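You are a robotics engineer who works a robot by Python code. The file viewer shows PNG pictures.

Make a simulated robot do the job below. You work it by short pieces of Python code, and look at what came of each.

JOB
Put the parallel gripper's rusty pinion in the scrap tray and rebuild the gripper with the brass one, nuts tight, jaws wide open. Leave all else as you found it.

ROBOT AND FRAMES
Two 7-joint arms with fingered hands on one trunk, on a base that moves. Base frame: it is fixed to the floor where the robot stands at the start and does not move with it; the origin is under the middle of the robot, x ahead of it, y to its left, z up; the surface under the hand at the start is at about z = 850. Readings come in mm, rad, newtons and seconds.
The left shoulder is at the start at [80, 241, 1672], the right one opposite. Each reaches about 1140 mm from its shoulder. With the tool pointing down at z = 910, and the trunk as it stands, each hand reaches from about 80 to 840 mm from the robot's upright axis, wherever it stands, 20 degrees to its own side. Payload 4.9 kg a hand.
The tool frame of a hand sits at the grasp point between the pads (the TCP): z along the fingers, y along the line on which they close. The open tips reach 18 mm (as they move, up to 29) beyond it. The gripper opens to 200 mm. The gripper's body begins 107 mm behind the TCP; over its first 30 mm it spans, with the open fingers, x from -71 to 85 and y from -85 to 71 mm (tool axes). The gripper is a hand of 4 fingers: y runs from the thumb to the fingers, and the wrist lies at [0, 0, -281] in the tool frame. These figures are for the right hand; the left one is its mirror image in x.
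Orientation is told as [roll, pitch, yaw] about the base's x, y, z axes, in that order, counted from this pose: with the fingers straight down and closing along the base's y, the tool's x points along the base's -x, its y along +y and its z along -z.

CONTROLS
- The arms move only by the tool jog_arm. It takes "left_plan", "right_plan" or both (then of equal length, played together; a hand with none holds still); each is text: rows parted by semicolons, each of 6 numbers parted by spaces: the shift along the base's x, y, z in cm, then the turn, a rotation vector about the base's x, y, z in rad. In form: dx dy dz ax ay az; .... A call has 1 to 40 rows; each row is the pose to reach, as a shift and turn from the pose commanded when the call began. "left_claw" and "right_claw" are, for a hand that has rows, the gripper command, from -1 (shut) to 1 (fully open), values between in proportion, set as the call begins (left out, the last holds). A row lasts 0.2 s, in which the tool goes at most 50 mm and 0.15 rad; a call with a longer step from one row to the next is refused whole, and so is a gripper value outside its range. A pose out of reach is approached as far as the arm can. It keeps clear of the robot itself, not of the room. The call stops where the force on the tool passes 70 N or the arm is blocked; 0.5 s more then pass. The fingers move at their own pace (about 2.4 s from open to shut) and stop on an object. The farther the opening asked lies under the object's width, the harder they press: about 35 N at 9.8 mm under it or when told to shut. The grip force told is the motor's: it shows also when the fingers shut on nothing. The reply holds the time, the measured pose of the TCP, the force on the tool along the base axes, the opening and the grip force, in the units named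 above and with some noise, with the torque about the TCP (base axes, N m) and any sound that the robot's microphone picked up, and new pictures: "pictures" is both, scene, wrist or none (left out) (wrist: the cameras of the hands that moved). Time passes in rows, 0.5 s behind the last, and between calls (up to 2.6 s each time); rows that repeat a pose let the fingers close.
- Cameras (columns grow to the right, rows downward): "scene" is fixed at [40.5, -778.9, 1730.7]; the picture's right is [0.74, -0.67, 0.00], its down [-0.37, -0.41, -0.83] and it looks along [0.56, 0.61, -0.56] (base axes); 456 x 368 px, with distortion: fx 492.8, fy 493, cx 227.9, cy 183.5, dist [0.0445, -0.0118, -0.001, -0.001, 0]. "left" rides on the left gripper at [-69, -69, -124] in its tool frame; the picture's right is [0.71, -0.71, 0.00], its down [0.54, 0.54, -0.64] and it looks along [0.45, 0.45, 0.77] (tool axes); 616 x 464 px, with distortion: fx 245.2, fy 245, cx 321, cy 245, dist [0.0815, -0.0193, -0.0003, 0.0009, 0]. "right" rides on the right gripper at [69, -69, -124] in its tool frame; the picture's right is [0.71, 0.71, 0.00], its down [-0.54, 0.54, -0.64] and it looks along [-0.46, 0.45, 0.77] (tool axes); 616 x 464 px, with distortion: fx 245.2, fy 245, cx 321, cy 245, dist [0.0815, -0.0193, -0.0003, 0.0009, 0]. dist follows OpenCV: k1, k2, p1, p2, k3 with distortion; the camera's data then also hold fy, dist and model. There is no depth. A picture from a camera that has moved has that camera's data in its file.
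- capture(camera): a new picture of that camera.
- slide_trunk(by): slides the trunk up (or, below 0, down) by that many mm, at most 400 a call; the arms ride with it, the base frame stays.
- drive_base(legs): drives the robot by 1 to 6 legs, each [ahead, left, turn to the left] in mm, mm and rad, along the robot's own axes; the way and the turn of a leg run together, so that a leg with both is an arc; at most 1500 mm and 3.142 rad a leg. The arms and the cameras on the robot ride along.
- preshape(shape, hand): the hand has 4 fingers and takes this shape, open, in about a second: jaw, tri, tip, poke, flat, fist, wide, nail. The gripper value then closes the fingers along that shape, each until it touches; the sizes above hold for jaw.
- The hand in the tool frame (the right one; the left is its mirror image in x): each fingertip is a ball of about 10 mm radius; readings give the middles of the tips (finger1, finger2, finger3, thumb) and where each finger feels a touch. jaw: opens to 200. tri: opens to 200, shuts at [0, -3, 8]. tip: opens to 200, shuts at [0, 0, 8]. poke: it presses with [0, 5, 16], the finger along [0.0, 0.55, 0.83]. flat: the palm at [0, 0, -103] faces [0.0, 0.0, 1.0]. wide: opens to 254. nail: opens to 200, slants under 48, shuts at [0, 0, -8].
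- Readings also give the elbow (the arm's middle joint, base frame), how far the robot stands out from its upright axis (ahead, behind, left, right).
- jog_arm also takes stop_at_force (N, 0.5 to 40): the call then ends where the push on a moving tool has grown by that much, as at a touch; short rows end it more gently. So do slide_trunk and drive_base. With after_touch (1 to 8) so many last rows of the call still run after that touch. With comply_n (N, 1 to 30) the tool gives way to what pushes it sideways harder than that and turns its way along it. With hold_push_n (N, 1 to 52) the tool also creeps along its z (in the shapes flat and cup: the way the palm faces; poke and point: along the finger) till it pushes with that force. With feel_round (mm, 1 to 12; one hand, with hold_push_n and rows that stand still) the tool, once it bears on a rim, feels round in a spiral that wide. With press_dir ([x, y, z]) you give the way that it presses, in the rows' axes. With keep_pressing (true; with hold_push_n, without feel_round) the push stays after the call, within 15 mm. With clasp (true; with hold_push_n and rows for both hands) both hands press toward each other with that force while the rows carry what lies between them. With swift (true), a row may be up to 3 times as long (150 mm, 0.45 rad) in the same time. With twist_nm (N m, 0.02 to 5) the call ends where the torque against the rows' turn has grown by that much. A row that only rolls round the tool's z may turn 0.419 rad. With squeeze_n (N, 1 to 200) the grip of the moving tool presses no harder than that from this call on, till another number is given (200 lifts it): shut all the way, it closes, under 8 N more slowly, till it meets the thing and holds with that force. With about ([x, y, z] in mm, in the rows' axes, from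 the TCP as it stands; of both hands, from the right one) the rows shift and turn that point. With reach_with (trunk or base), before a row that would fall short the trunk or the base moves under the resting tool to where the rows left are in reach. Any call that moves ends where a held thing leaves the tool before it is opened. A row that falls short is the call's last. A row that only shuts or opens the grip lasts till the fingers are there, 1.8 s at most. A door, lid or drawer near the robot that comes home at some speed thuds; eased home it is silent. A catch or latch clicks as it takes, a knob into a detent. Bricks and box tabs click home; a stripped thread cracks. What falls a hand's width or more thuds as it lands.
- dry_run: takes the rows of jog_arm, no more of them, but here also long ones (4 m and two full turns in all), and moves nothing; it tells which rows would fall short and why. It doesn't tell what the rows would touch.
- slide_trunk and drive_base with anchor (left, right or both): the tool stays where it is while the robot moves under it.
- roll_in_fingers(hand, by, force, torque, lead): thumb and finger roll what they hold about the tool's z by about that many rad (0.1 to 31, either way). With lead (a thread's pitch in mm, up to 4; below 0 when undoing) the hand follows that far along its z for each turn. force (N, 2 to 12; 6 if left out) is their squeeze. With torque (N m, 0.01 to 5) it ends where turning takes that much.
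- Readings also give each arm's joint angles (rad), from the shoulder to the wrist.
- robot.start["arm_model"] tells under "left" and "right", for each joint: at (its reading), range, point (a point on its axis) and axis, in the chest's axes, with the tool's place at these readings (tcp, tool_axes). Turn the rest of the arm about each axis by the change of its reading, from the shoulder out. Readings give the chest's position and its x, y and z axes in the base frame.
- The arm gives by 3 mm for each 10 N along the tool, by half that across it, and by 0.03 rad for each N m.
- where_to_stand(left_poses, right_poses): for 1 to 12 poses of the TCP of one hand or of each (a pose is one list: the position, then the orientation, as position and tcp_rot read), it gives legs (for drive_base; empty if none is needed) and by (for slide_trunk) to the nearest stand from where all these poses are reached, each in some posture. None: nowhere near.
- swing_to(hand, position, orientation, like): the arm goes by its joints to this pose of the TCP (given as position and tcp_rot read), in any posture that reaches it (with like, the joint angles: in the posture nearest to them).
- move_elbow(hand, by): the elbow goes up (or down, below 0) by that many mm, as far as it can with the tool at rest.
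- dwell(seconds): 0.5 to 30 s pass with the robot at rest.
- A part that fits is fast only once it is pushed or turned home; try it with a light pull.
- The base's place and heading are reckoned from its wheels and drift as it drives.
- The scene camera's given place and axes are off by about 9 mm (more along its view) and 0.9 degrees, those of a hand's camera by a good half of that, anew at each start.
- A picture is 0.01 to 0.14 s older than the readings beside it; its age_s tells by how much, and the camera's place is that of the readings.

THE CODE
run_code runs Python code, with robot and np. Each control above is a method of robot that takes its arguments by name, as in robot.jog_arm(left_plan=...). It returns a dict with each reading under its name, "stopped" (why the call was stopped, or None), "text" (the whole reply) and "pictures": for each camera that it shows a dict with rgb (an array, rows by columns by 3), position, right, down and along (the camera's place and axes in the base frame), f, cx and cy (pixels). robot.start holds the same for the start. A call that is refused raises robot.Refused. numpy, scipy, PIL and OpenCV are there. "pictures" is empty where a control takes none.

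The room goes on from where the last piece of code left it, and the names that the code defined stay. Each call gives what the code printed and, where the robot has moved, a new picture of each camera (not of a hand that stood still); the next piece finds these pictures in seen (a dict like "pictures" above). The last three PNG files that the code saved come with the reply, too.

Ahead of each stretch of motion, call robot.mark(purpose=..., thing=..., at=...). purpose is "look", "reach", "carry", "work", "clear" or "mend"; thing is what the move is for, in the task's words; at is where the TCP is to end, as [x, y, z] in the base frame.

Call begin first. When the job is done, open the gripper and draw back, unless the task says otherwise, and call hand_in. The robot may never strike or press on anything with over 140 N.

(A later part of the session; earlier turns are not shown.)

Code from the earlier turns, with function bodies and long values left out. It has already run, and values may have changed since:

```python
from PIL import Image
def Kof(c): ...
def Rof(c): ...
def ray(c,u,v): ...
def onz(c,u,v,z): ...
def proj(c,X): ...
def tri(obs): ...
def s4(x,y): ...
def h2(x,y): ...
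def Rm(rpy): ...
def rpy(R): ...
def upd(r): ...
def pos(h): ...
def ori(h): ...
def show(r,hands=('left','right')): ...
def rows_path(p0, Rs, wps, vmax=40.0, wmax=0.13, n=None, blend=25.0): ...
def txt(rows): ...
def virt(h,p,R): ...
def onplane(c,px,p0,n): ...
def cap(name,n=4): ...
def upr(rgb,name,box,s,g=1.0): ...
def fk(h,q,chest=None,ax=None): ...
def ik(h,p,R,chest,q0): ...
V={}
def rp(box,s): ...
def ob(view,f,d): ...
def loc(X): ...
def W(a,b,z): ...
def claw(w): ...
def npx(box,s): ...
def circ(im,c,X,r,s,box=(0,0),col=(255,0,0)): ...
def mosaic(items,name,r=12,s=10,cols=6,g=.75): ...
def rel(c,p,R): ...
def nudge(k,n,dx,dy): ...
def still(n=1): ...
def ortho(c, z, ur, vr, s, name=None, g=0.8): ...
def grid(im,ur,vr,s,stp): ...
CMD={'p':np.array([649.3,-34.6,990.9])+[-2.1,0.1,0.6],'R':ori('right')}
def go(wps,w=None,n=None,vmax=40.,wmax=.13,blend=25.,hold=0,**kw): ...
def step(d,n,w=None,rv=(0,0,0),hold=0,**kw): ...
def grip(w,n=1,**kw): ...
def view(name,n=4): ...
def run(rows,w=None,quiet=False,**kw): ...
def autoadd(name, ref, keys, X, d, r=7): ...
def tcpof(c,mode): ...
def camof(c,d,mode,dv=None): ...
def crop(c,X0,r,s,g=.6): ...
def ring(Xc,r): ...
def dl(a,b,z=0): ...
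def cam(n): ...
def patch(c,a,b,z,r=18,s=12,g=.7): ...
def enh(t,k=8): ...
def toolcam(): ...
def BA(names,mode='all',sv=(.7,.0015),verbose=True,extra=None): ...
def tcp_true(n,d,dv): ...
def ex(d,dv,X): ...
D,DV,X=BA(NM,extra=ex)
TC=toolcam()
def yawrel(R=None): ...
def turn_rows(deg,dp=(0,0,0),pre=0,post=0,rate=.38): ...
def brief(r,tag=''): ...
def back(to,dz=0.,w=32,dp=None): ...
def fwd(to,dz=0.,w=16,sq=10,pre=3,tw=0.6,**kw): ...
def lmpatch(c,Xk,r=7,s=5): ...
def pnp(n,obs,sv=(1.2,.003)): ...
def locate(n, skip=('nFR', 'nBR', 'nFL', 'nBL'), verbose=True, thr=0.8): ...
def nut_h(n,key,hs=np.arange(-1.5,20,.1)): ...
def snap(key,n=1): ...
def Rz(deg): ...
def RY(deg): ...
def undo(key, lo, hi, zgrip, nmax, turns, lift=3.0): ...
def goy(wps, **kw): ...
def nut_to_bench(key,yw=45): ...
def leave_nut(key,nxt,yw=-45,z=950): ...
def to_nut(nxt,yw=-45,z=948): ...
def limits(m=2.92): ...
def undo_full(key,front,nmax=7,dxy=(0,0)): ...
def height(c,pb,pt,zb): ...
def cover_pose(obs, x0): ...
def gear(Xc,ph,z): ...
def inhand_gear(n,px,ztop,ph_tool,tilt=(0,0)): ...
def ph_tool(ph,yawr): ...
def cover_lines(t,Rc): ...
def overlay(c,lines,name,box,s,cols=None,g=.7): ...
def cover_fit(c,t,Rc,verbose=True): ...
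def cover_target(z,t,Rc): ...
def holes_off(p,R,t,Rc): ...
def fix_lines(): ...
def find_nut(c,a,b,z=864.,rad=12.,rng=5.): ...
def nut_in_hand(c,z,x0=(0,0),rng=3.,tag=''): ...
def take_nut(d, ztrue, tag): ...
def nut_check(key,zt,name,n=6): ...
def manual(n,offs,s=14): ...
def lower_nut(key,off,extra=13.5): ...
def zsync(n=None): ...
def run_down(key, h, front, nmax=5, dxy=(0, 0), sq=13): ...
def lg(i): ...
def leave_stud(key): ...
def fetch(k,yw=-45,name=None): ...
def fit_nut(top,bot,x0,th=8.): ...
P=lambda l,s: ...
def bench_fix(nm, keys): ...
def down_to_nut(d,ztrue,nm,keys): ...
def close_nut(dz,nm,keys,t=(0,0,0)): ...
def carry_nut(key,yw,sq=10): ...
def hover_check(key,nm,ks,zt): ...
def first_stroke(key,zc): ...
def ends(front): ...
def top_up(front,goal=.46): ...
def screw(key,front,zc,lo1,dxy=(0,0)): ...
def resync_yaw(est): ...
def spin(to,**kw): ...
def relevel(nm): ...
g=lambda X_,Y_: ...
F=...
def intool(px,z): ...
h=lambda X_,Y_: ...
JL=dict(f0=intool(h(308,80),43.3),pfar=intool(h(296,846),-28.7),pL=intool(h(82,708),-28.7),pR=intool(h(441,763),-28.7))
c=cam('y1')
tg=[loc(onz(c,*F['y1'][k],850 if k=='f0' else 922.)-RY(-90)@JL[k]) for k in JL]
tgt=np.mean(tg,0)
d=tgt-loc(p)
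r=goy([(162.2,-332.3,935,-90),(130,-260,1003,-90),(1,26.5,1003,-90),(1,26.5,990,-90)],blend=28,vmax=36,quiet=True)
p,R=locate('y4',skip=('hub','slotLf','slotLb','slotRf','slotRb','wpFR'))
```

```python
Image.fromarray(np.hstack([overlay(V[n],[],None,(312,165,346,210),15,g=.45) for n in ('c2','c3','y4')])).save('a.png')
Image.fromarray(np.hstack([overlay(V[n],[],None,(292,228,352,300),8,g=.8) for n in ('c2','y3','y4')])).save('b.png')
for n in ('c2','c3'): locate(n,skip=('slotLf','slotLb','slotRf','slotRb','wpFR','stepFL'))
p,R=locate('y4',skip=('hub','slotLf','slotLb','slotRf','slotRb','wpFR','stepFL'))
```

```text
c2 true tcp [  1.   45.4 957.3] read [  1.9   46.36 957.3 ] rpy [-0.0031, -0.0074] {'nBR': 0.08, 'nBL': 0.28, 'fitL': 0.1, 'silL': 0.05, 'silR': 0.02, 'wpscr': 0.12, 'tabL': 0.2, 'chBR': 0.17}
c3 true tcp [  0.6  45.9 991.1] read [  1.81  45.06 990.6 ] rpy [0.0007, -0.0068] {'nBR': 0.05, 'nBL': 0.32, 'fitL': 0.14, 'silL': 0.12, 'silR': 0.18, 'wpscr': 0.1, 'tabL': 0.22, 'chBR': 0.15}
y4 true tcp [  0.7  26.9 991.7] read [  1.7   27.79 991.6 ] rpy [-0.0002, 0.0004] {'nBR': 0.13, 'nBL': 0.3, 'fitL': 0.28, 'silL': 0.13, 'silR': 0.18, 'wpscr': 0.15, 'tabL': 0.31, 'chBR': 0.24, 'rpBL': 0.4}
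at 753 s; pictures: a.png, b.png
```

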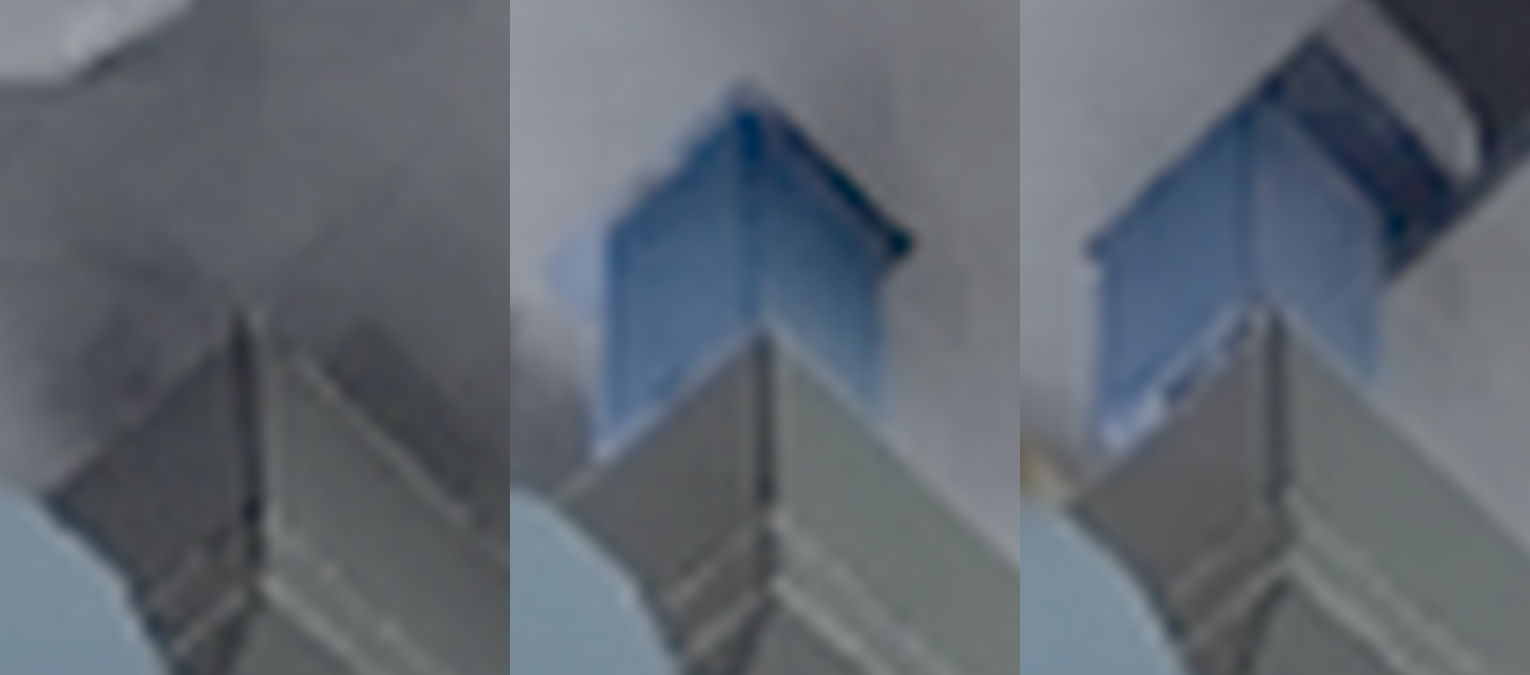

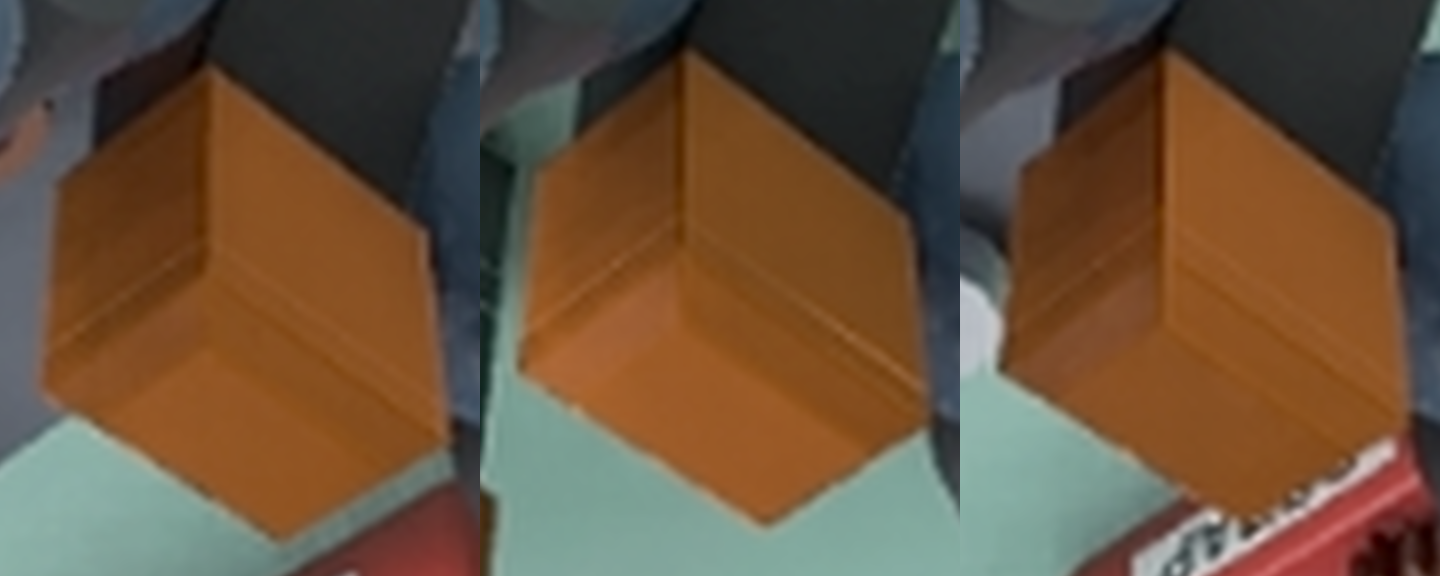

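```python
k=lambda X_,Y_:np.array([312+X_/15,165+Y_/15])
kp=lambda X_,Y_:np.array([292+X_/8,228+Y_/8])
c2,c3,c4=cam('c2'),cam('c3'),cam('y4')
print('mounted foot corner',loc(onz(c2,*k(243,302),914.)))
print('post c3: top-left',loc(onz(c3,*k(97,455),931.5)),'base near',loc(onz(c3,*k(240,112),910.5)),'base left',loc(onz(c3,*k(100,232),910.5)))
print('post y4: top-left',loc(onz(c4,*k(80,432),931.5)),'top near',loc(onz(c4,*k(232,308),931.5)),'base near',loc(onz(c4,*k(228,112),910.5)),'base left',loc(onz(c4,*k(82,245),910.5)))
for dz in (44.5,45.,45.5):
    print(dz,'foot now',loc(p+R@intool(k(257,302),dz)),'pad L now',loc(p+R@intool(kp(40,372),dz-72)),'pad near now',loc(p+R@intool(kp(208,46),dz-52)))
p2,R2=tcp_true('c2',D,DV['c2'])
print('mounted pad L',loc(p2+R2@intool(kp(40,388),-28.7)),'pad near',loc(p2+R2@intool(kp(211,62),-8.7)))
```

```text
mounted foot corner [-10.42  58.74 914.  ]
post c3: top-left [ -3.56  41.52 931.5 ] base near [ -5.37  54.59 910.5 ] base left [ -5.88  43.57 910.5 ]
post y4: top-left [ -5.01  23.17 931.5 ] top near [ -4.39  34.32 931.5 ] base near [ -5.63  35.59 910.5 ] base left [ -5.87  23.72 910.5 ]
44.5 foot now [ -9.52  40.69 947.18] pad L now [  -9.23   12.96 1019.17] pad near now [-10.87  31.37 999.17]
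45.0 foot now [ -9.34  40.52 946.68] pad L now [  -8.91   12.53 1018.67] pad near now [-10.61  31.1  998.67]
45.5 foot now [ -9.15  40.36 946.18] pad L now [  -8.58   12.1  1018.17] pad near now [-10.35  30.82 998.17]
mounted pad L [ -8.58  31.42 986.09] pad near [-10.05  49.64 965.96]
at 753 s; pictures: none, as the robot has not moved
```

```python
Image.fromarray(np.hstack([overlay(V[n],[],None,(315,178,349,212),15,g=.45) for n in ('y2','y3','y4')])).save('a.png')
Image.fromarray(np.hstack([overlay(V[n],[],None,(292,228,352,300),8,g=.8) for n in ('y2','y3','y4')])).save('b.png')
for n in ('y2','y3','y4'): print(n,np.round(rpy(V[n]['R'])[:2],4).tolist(),np.round(rpy(tcpof(V[n],'cam')[1])[:2],4).tolist(),V[n]['p'][2],tcpof(V[n],'cam')[0][2])
```

```text
y2 [0.0, 0.005] [-0.0013, 0.0017] 895.9 895.99266695417
y3 [0.0, 0.005] [-0.0009, 0.0014] 895.8 895.94202921212
y4 [0.0, 0.005] [-0.0007, 0.0014] 991.6 991.6605304138934
at 753 s; pictures: a.png, b.png
```

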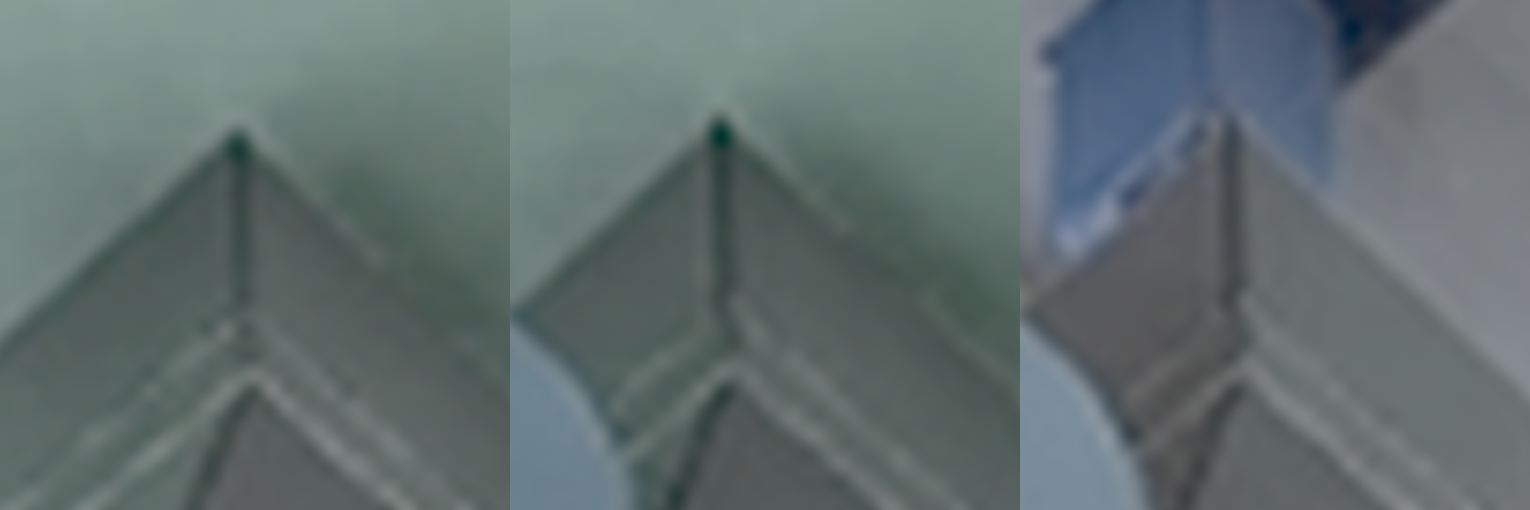

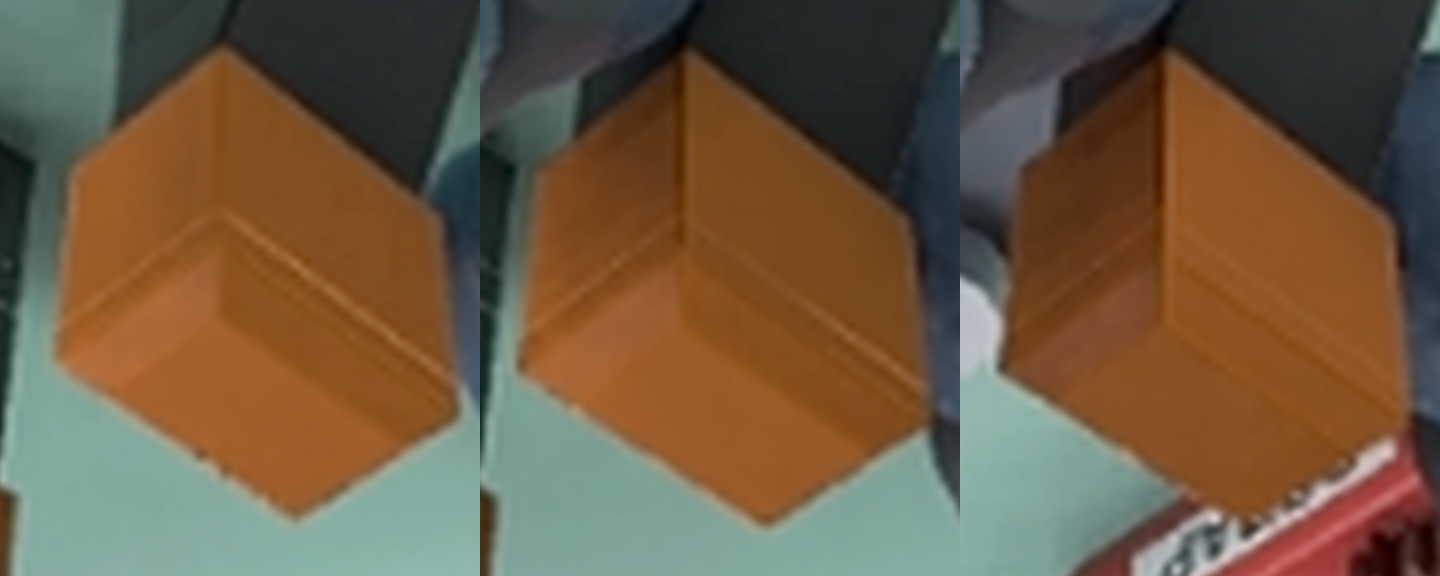

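```python
CMD['p']=p.copy(); z0=p[2]
zs=[987,981,977.5,975.5,973,969,965,962,960,958.5]
rows=[np.r_[dl(.1*t,-.6*t,z-z0),0,0,0] for t,z in zip([.7]+[1]*9,zs)]
r=run(rows,stop_at_force=4,quiet=True); brief(r,'lower')
view('y5',6); p,R=locate('y5',skip=('hub','slotLf','slotLb','slotRf','slotRb','wpFR','stepFL'))
Image.fromarray(np.hstack([overlay(V[n],[],None,(285,155,365,305),6,g=.5) for n in ('c2','y4','y5')])).save('a.png')
upr(cap('left',6)['rgb'],'b.png',(0,70,190,230),6,.6)
```

```text
lower t 755.2 loc [  1.68  25.57 975.  ] yaw -90 F [-0.1, -0.9, 1.0] T [0.01, -0.01, 0.01] w 21.0 gf 25.4 spare 115.1 -115.4 touch [None, [-0.2, 12.8, 7.7], None, [-0.1, -11.6, 6.4]] STOP stopped in row 6 (right hand): the force on the tool changed by as muc []
y5 true tcp [  1.9  25.2 975.5] read [  1.68  25.57 975.  ] rpy [-0.0009, 0.0017] {'nBR': 0.19, 'nBL': 0.27, 'fitL': 0.21, 'silL': 0.11, 'silR': 0.25, 'wpscr': 0.17, 'tabL': 0.3, 'chBR': 0.05, 'rpBL': 0.19}
at 755 s; pictures: scene, right, a.png, b.png
```

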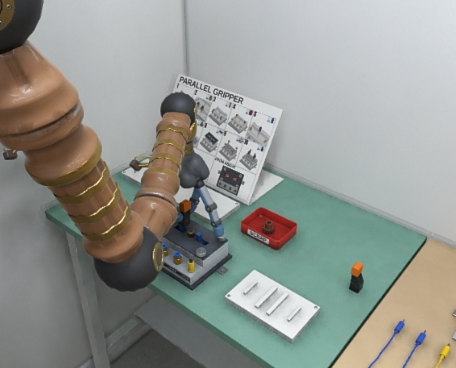

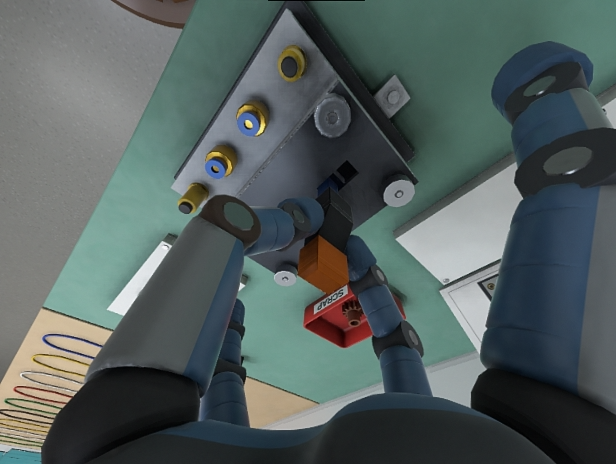

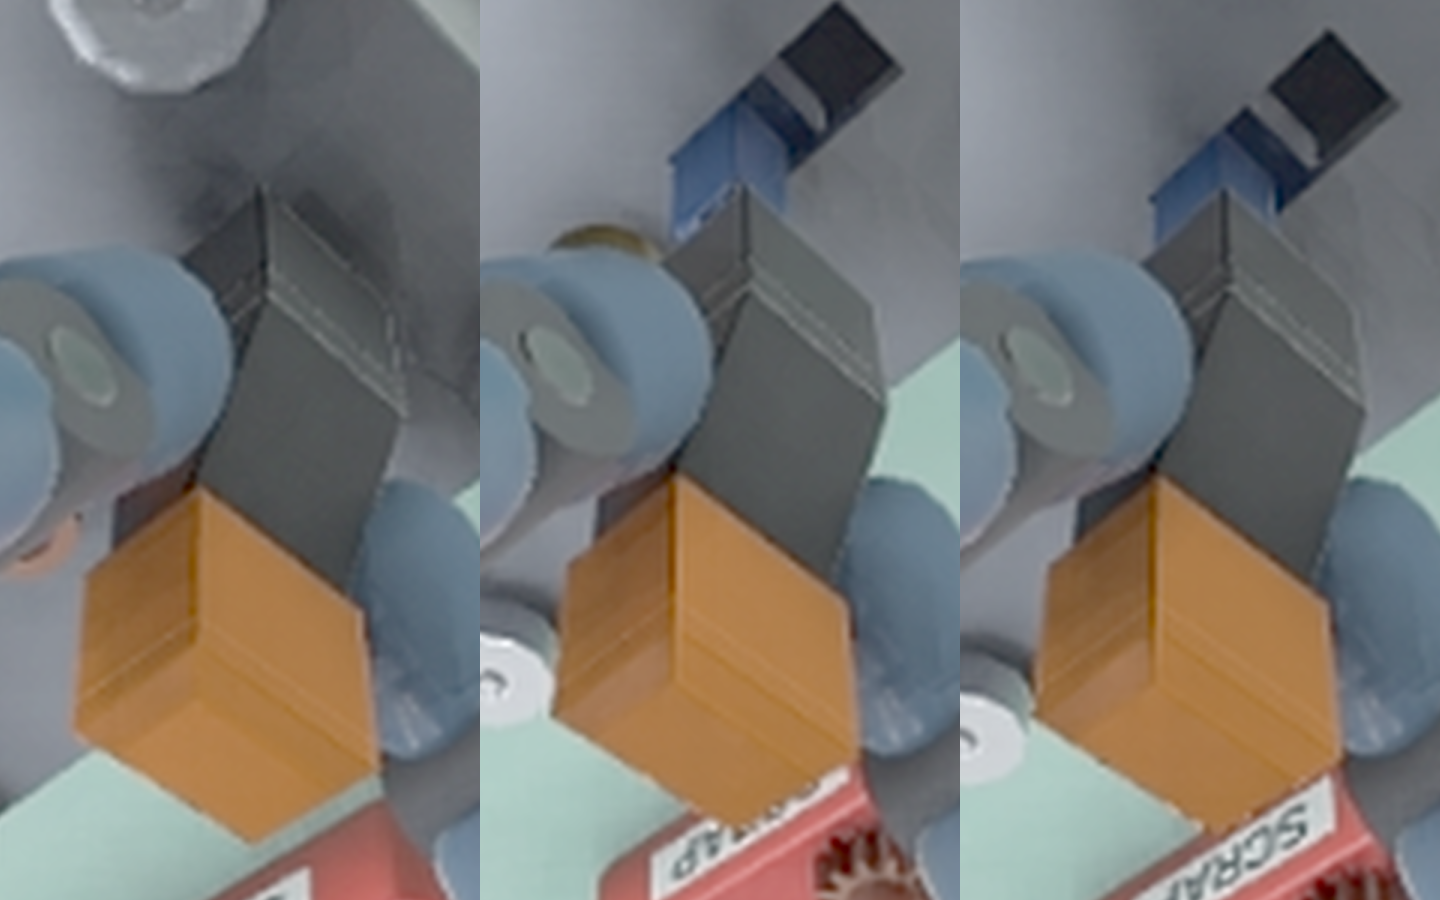

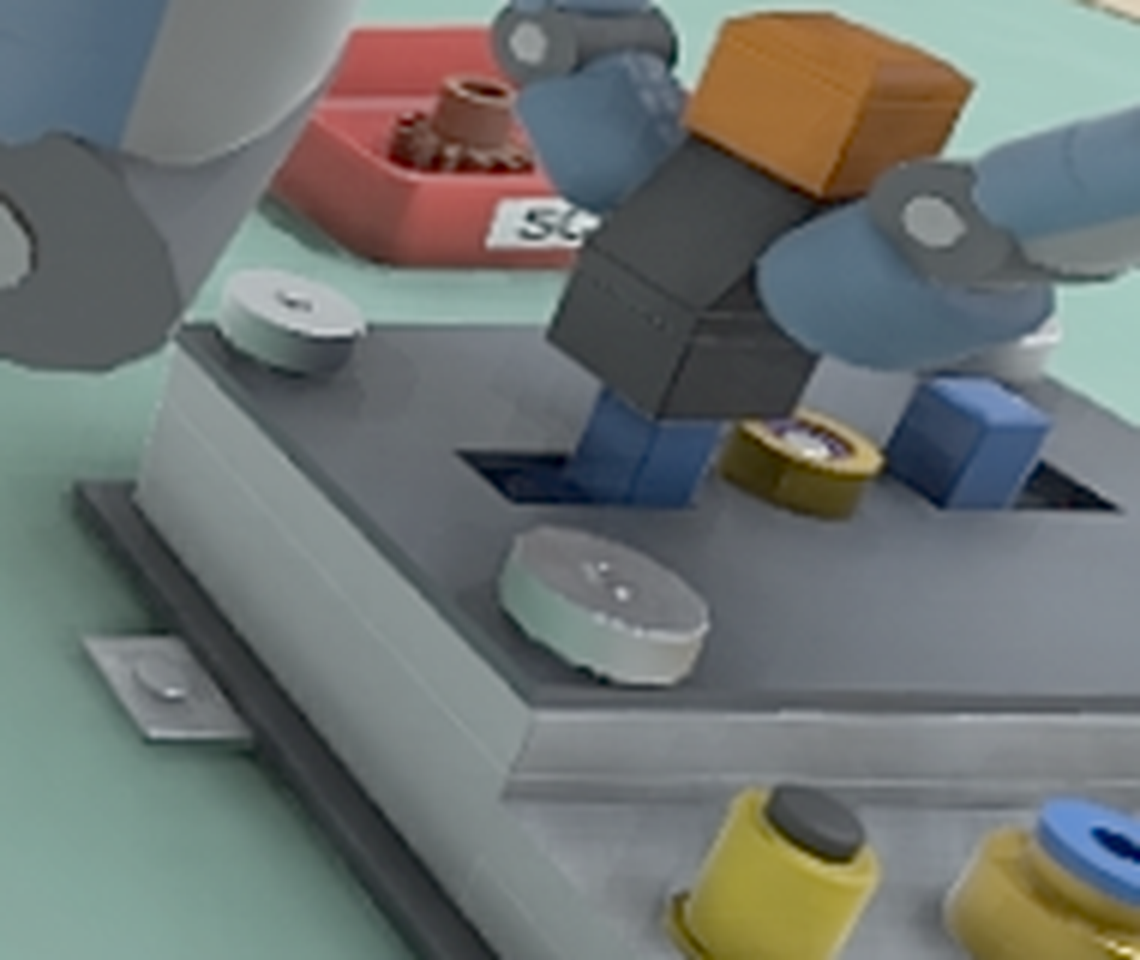

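```python
CMD['p']=p.copy(); z0=p[2]
rows=[np.r_[dl(-1.15*t,1.2*t,z-z0),0,0,0] for t,z in ((.6,977),(1,977.5),(1,976),(1,974),(1,971.5),(1,968),(1,965),(1,962),(1,960),(1,958.5))]
r=run(rows,stop_at_force=4,quiet=True); brief(r,'lower')
view('y6',6); p,R=locate('y6',skip=('hub','slotLf','slotLb','slotRf','slotRb','wpFR','stepFL'))
Image.fromarray(np.hstack([overlay(V[n],[],None,(285,155,365,305),6,g=.5) for n in ('c2','y5','y6')])).save('a.png')
upr(cap('left',6)['rgb'],'b.png',(0,70,190,230),6,.6)
```

```text
lower t 756.9 loc [  2.3   27.09 976.4 ] yaw -90 F [-0.2, -0.4, -0.3] T [0.03, -0.03, 0.02] w 21.2 gf 25.0 spare 115.1 -115.4 touch [None, [-0.3, 13.4, 8.0], None, [-0.1, -11.0, 7.0]] STOP stopped in row 6 (right hand): the force on the tool changed by as muc []
y6 true tcp [  2.1  25.9 975.6] read [  2.3   27.09 976.4 ] rpy [-0.0027, 0.0026] {'nBR': 0.2, 'nBL': 0.3, 'fitL': 0.24, 'silL': 0.16, 'silR': 0.17, 'wpscr': 0.11, 'tabL': 0.28, 'chBR': 0.05, 'rpBL': 0.17}
at 757 s; pictures: scene, a.png, b.png
```

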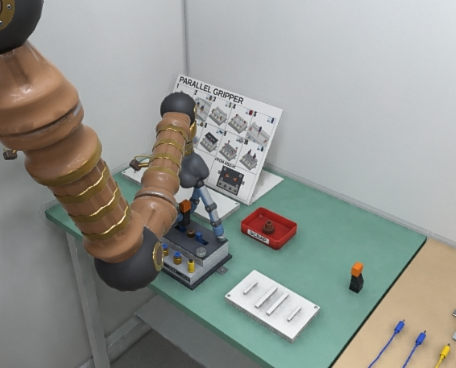

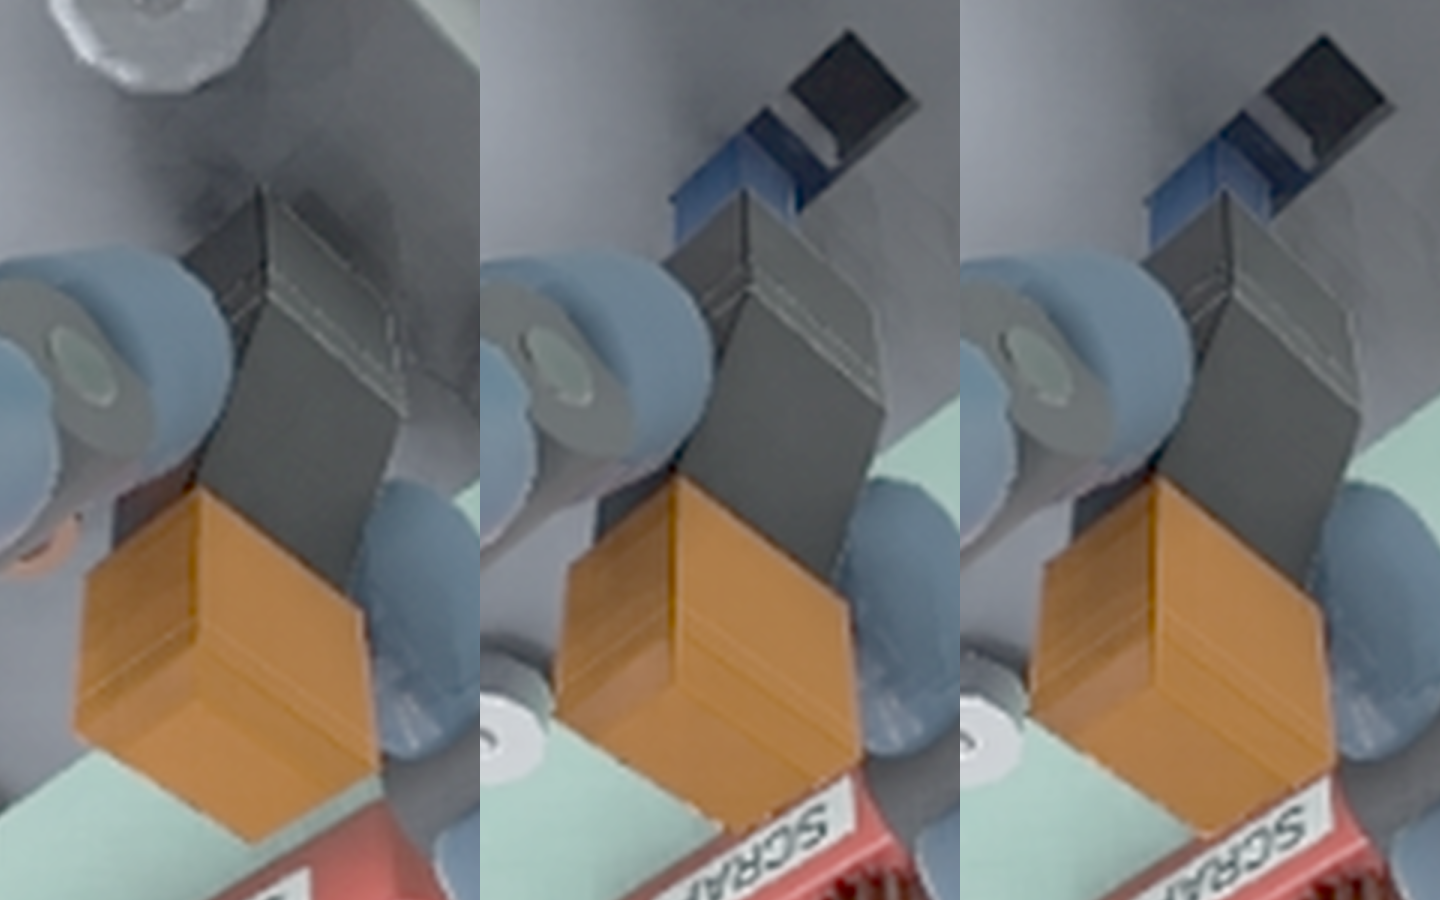

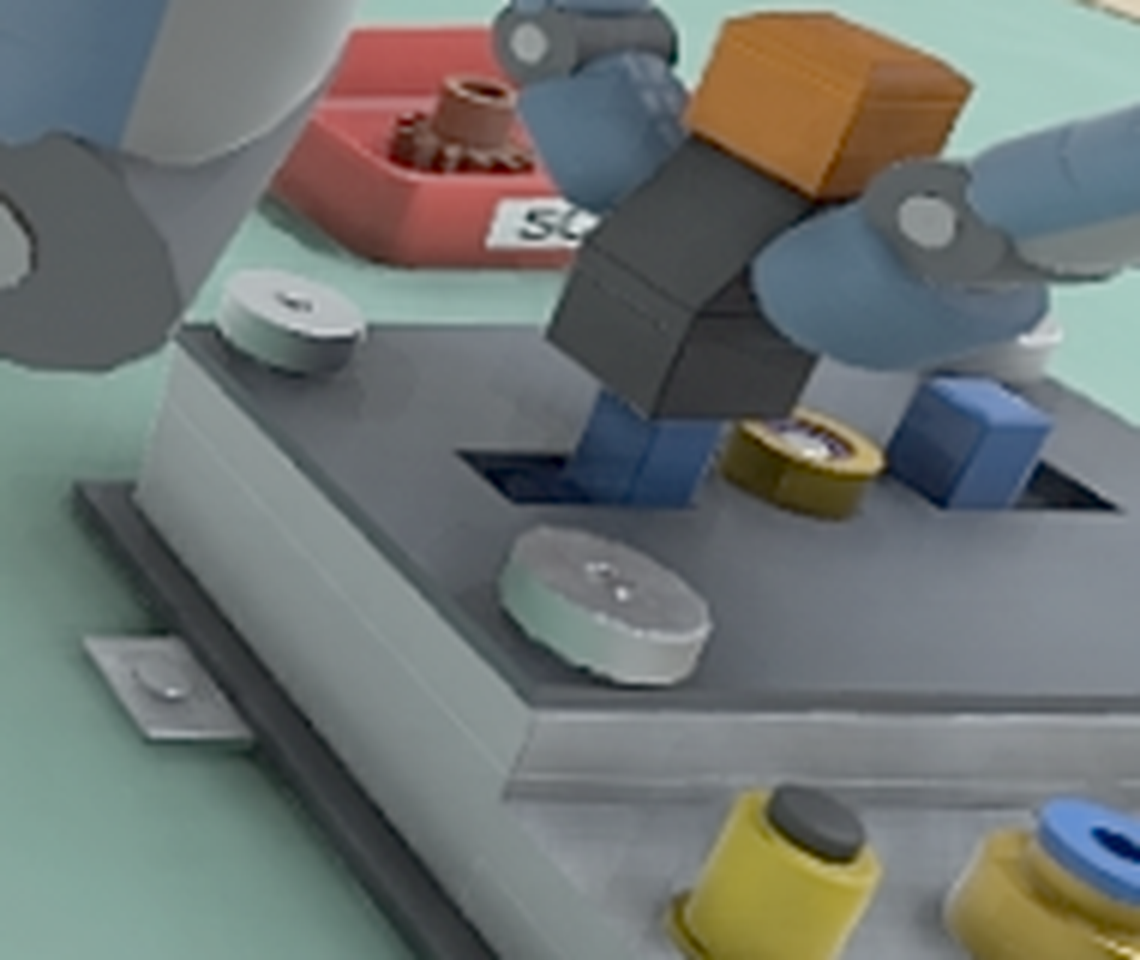

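```python
SKJ=('hub','slotLf','slotLb','slotRf','slotRb','wpFR','stepFL')
CMD['p']=p.copy()
r=run([np.r_[dl(-.6,.2,2),0,0,0],np.r_[dl(-1.5,.6,2.3),0,0,0]],quiet=True); brief(r,'ease')
view('y7',8); p,R=locate('y7',skip=SKJ)
Image.fromarray(np.hstack([overlay(V[n],[],None,(312,165,346,210),15,g=.45) for n in ('c3','y6','y7')])).save('a.png')
Image.fromarray(np.hstack([overlay(V[n],[],None,(292,228,352,300),8,g=.8) for n in ('c3','y6','y7')])).save('b.png')
upr(cap('left',6)['rgb'],'c.png',(0,70,190,230),6,.6)
```

```text
ease t 757.5 loc [ -0.22  25.75 976.6 ] yaw -90 F [-0.2, 0.9, -0.2] T [0.01, 0.01, 0.0] w 21.2 gf 25.7 spare 115.1 -115.4 touch [None, [-0.6, 13.6, 7.0], None, [-0.1, -11.1, 6.7]]  []
y7 true tcp [ -0.8  26.4 977.5] read [ -0.22  25.75 976.6 ] rpy [-0.0004, 0.0005] {'nBR': 0.28, 'nBL': 0.29, 'fitL': 0.2, 'silL': 0.1, 'silR': 0.12, 'wpscr': 0.21, 'tabL': 0.45, 'chBR': 0.15, 'rpBL': 0.41}
at 758 s; pictures: scene, a.png, b.png, c.png
```

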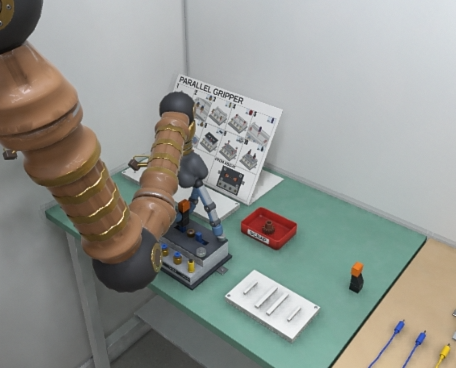

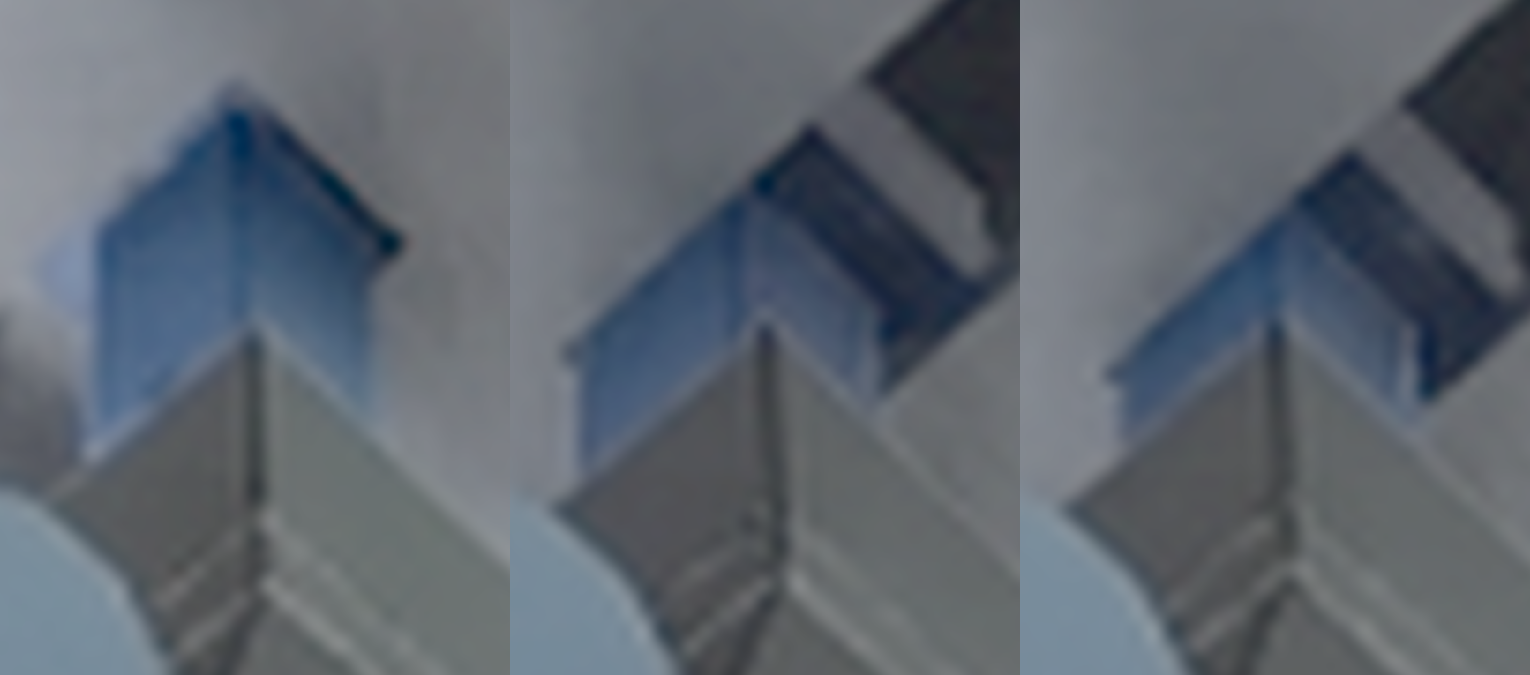

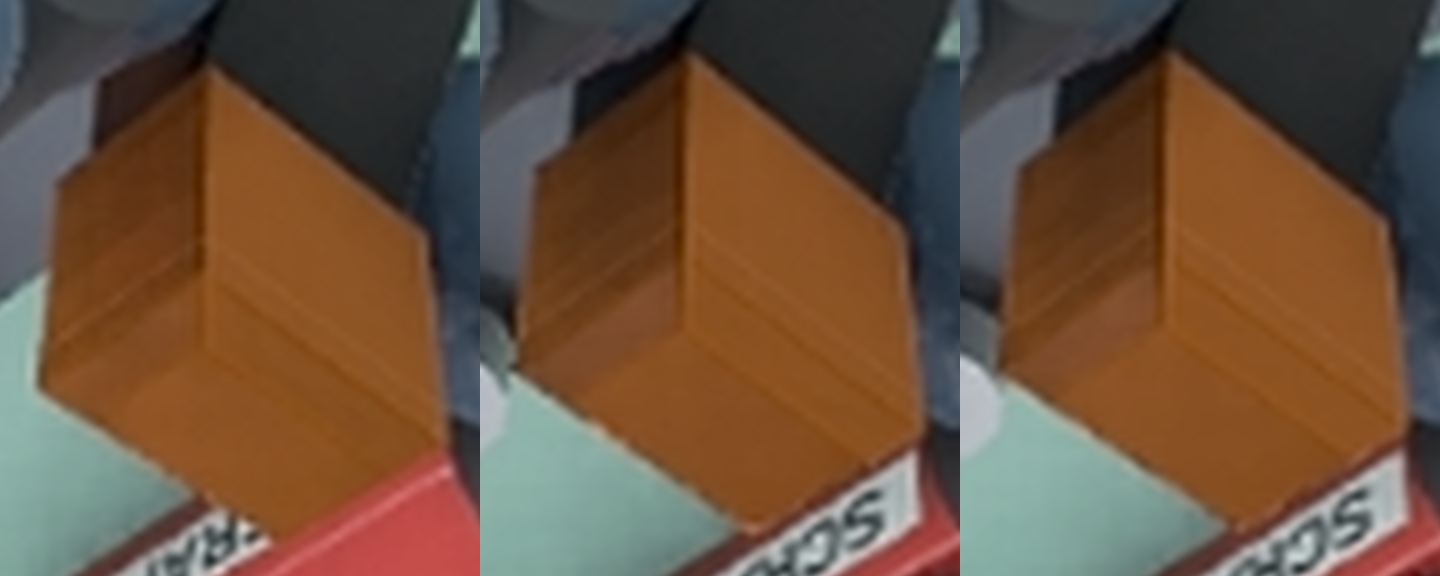

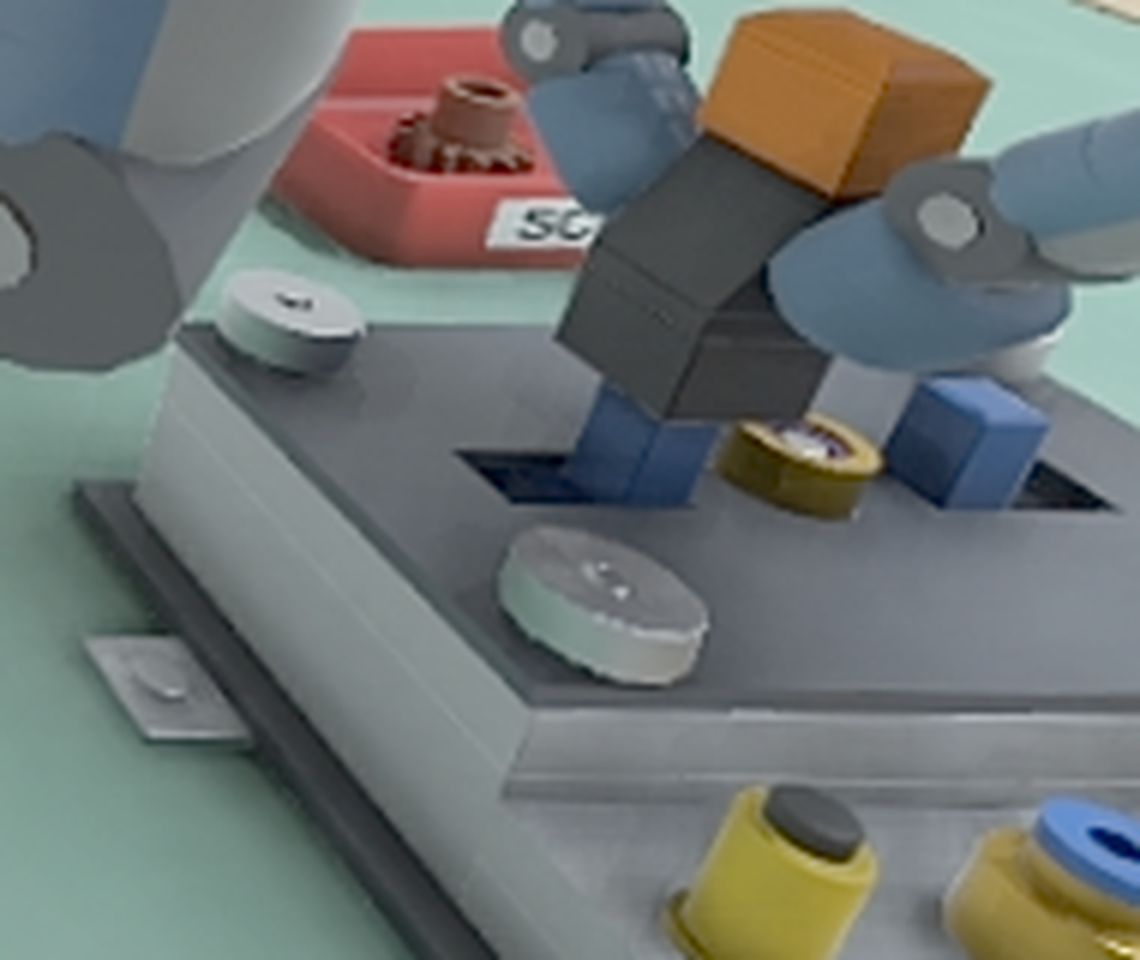

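```python
LC=cap('left',12); print(loc(LC['position']))
for nm in ('L1','L2','L3','L4','L5','L6'):
    c=globals()[nm]; print(nm,np.round(loc(c['position']),1) if isinstance(c,dict) else type(c))
def lview(c,name,box,s,g=.6,lines=()):
    im=overlay(c,list(lines),None,box,s,g=g)[::-1,::-1]
    if name: Image.fromarray(im).save(name)
    return im
L=[proj(LC,l) for l in fix_lines()]
lview(LC,'a.png',(0,70,190,250),8,lines=L)
Image.fromarray(np.hstack([lview(globals()[nm],None,(0,100,140,240),5) for nm in ('L3','L4')])).save('b.png')
```

```text
[-243.36  313.38 1136.1 ]
L1 [  49.5  247.6 1159.3]
L2 <class 'list'>
L3 [-243.5  313.8 1137.1]
L4 [-243.4  313.8 1137.1]
L5 [-243.3  313.9 1137.1]
L6 [-244.2  313.9 1136. ]
at 758 s; pictures: a.png, b.png
```

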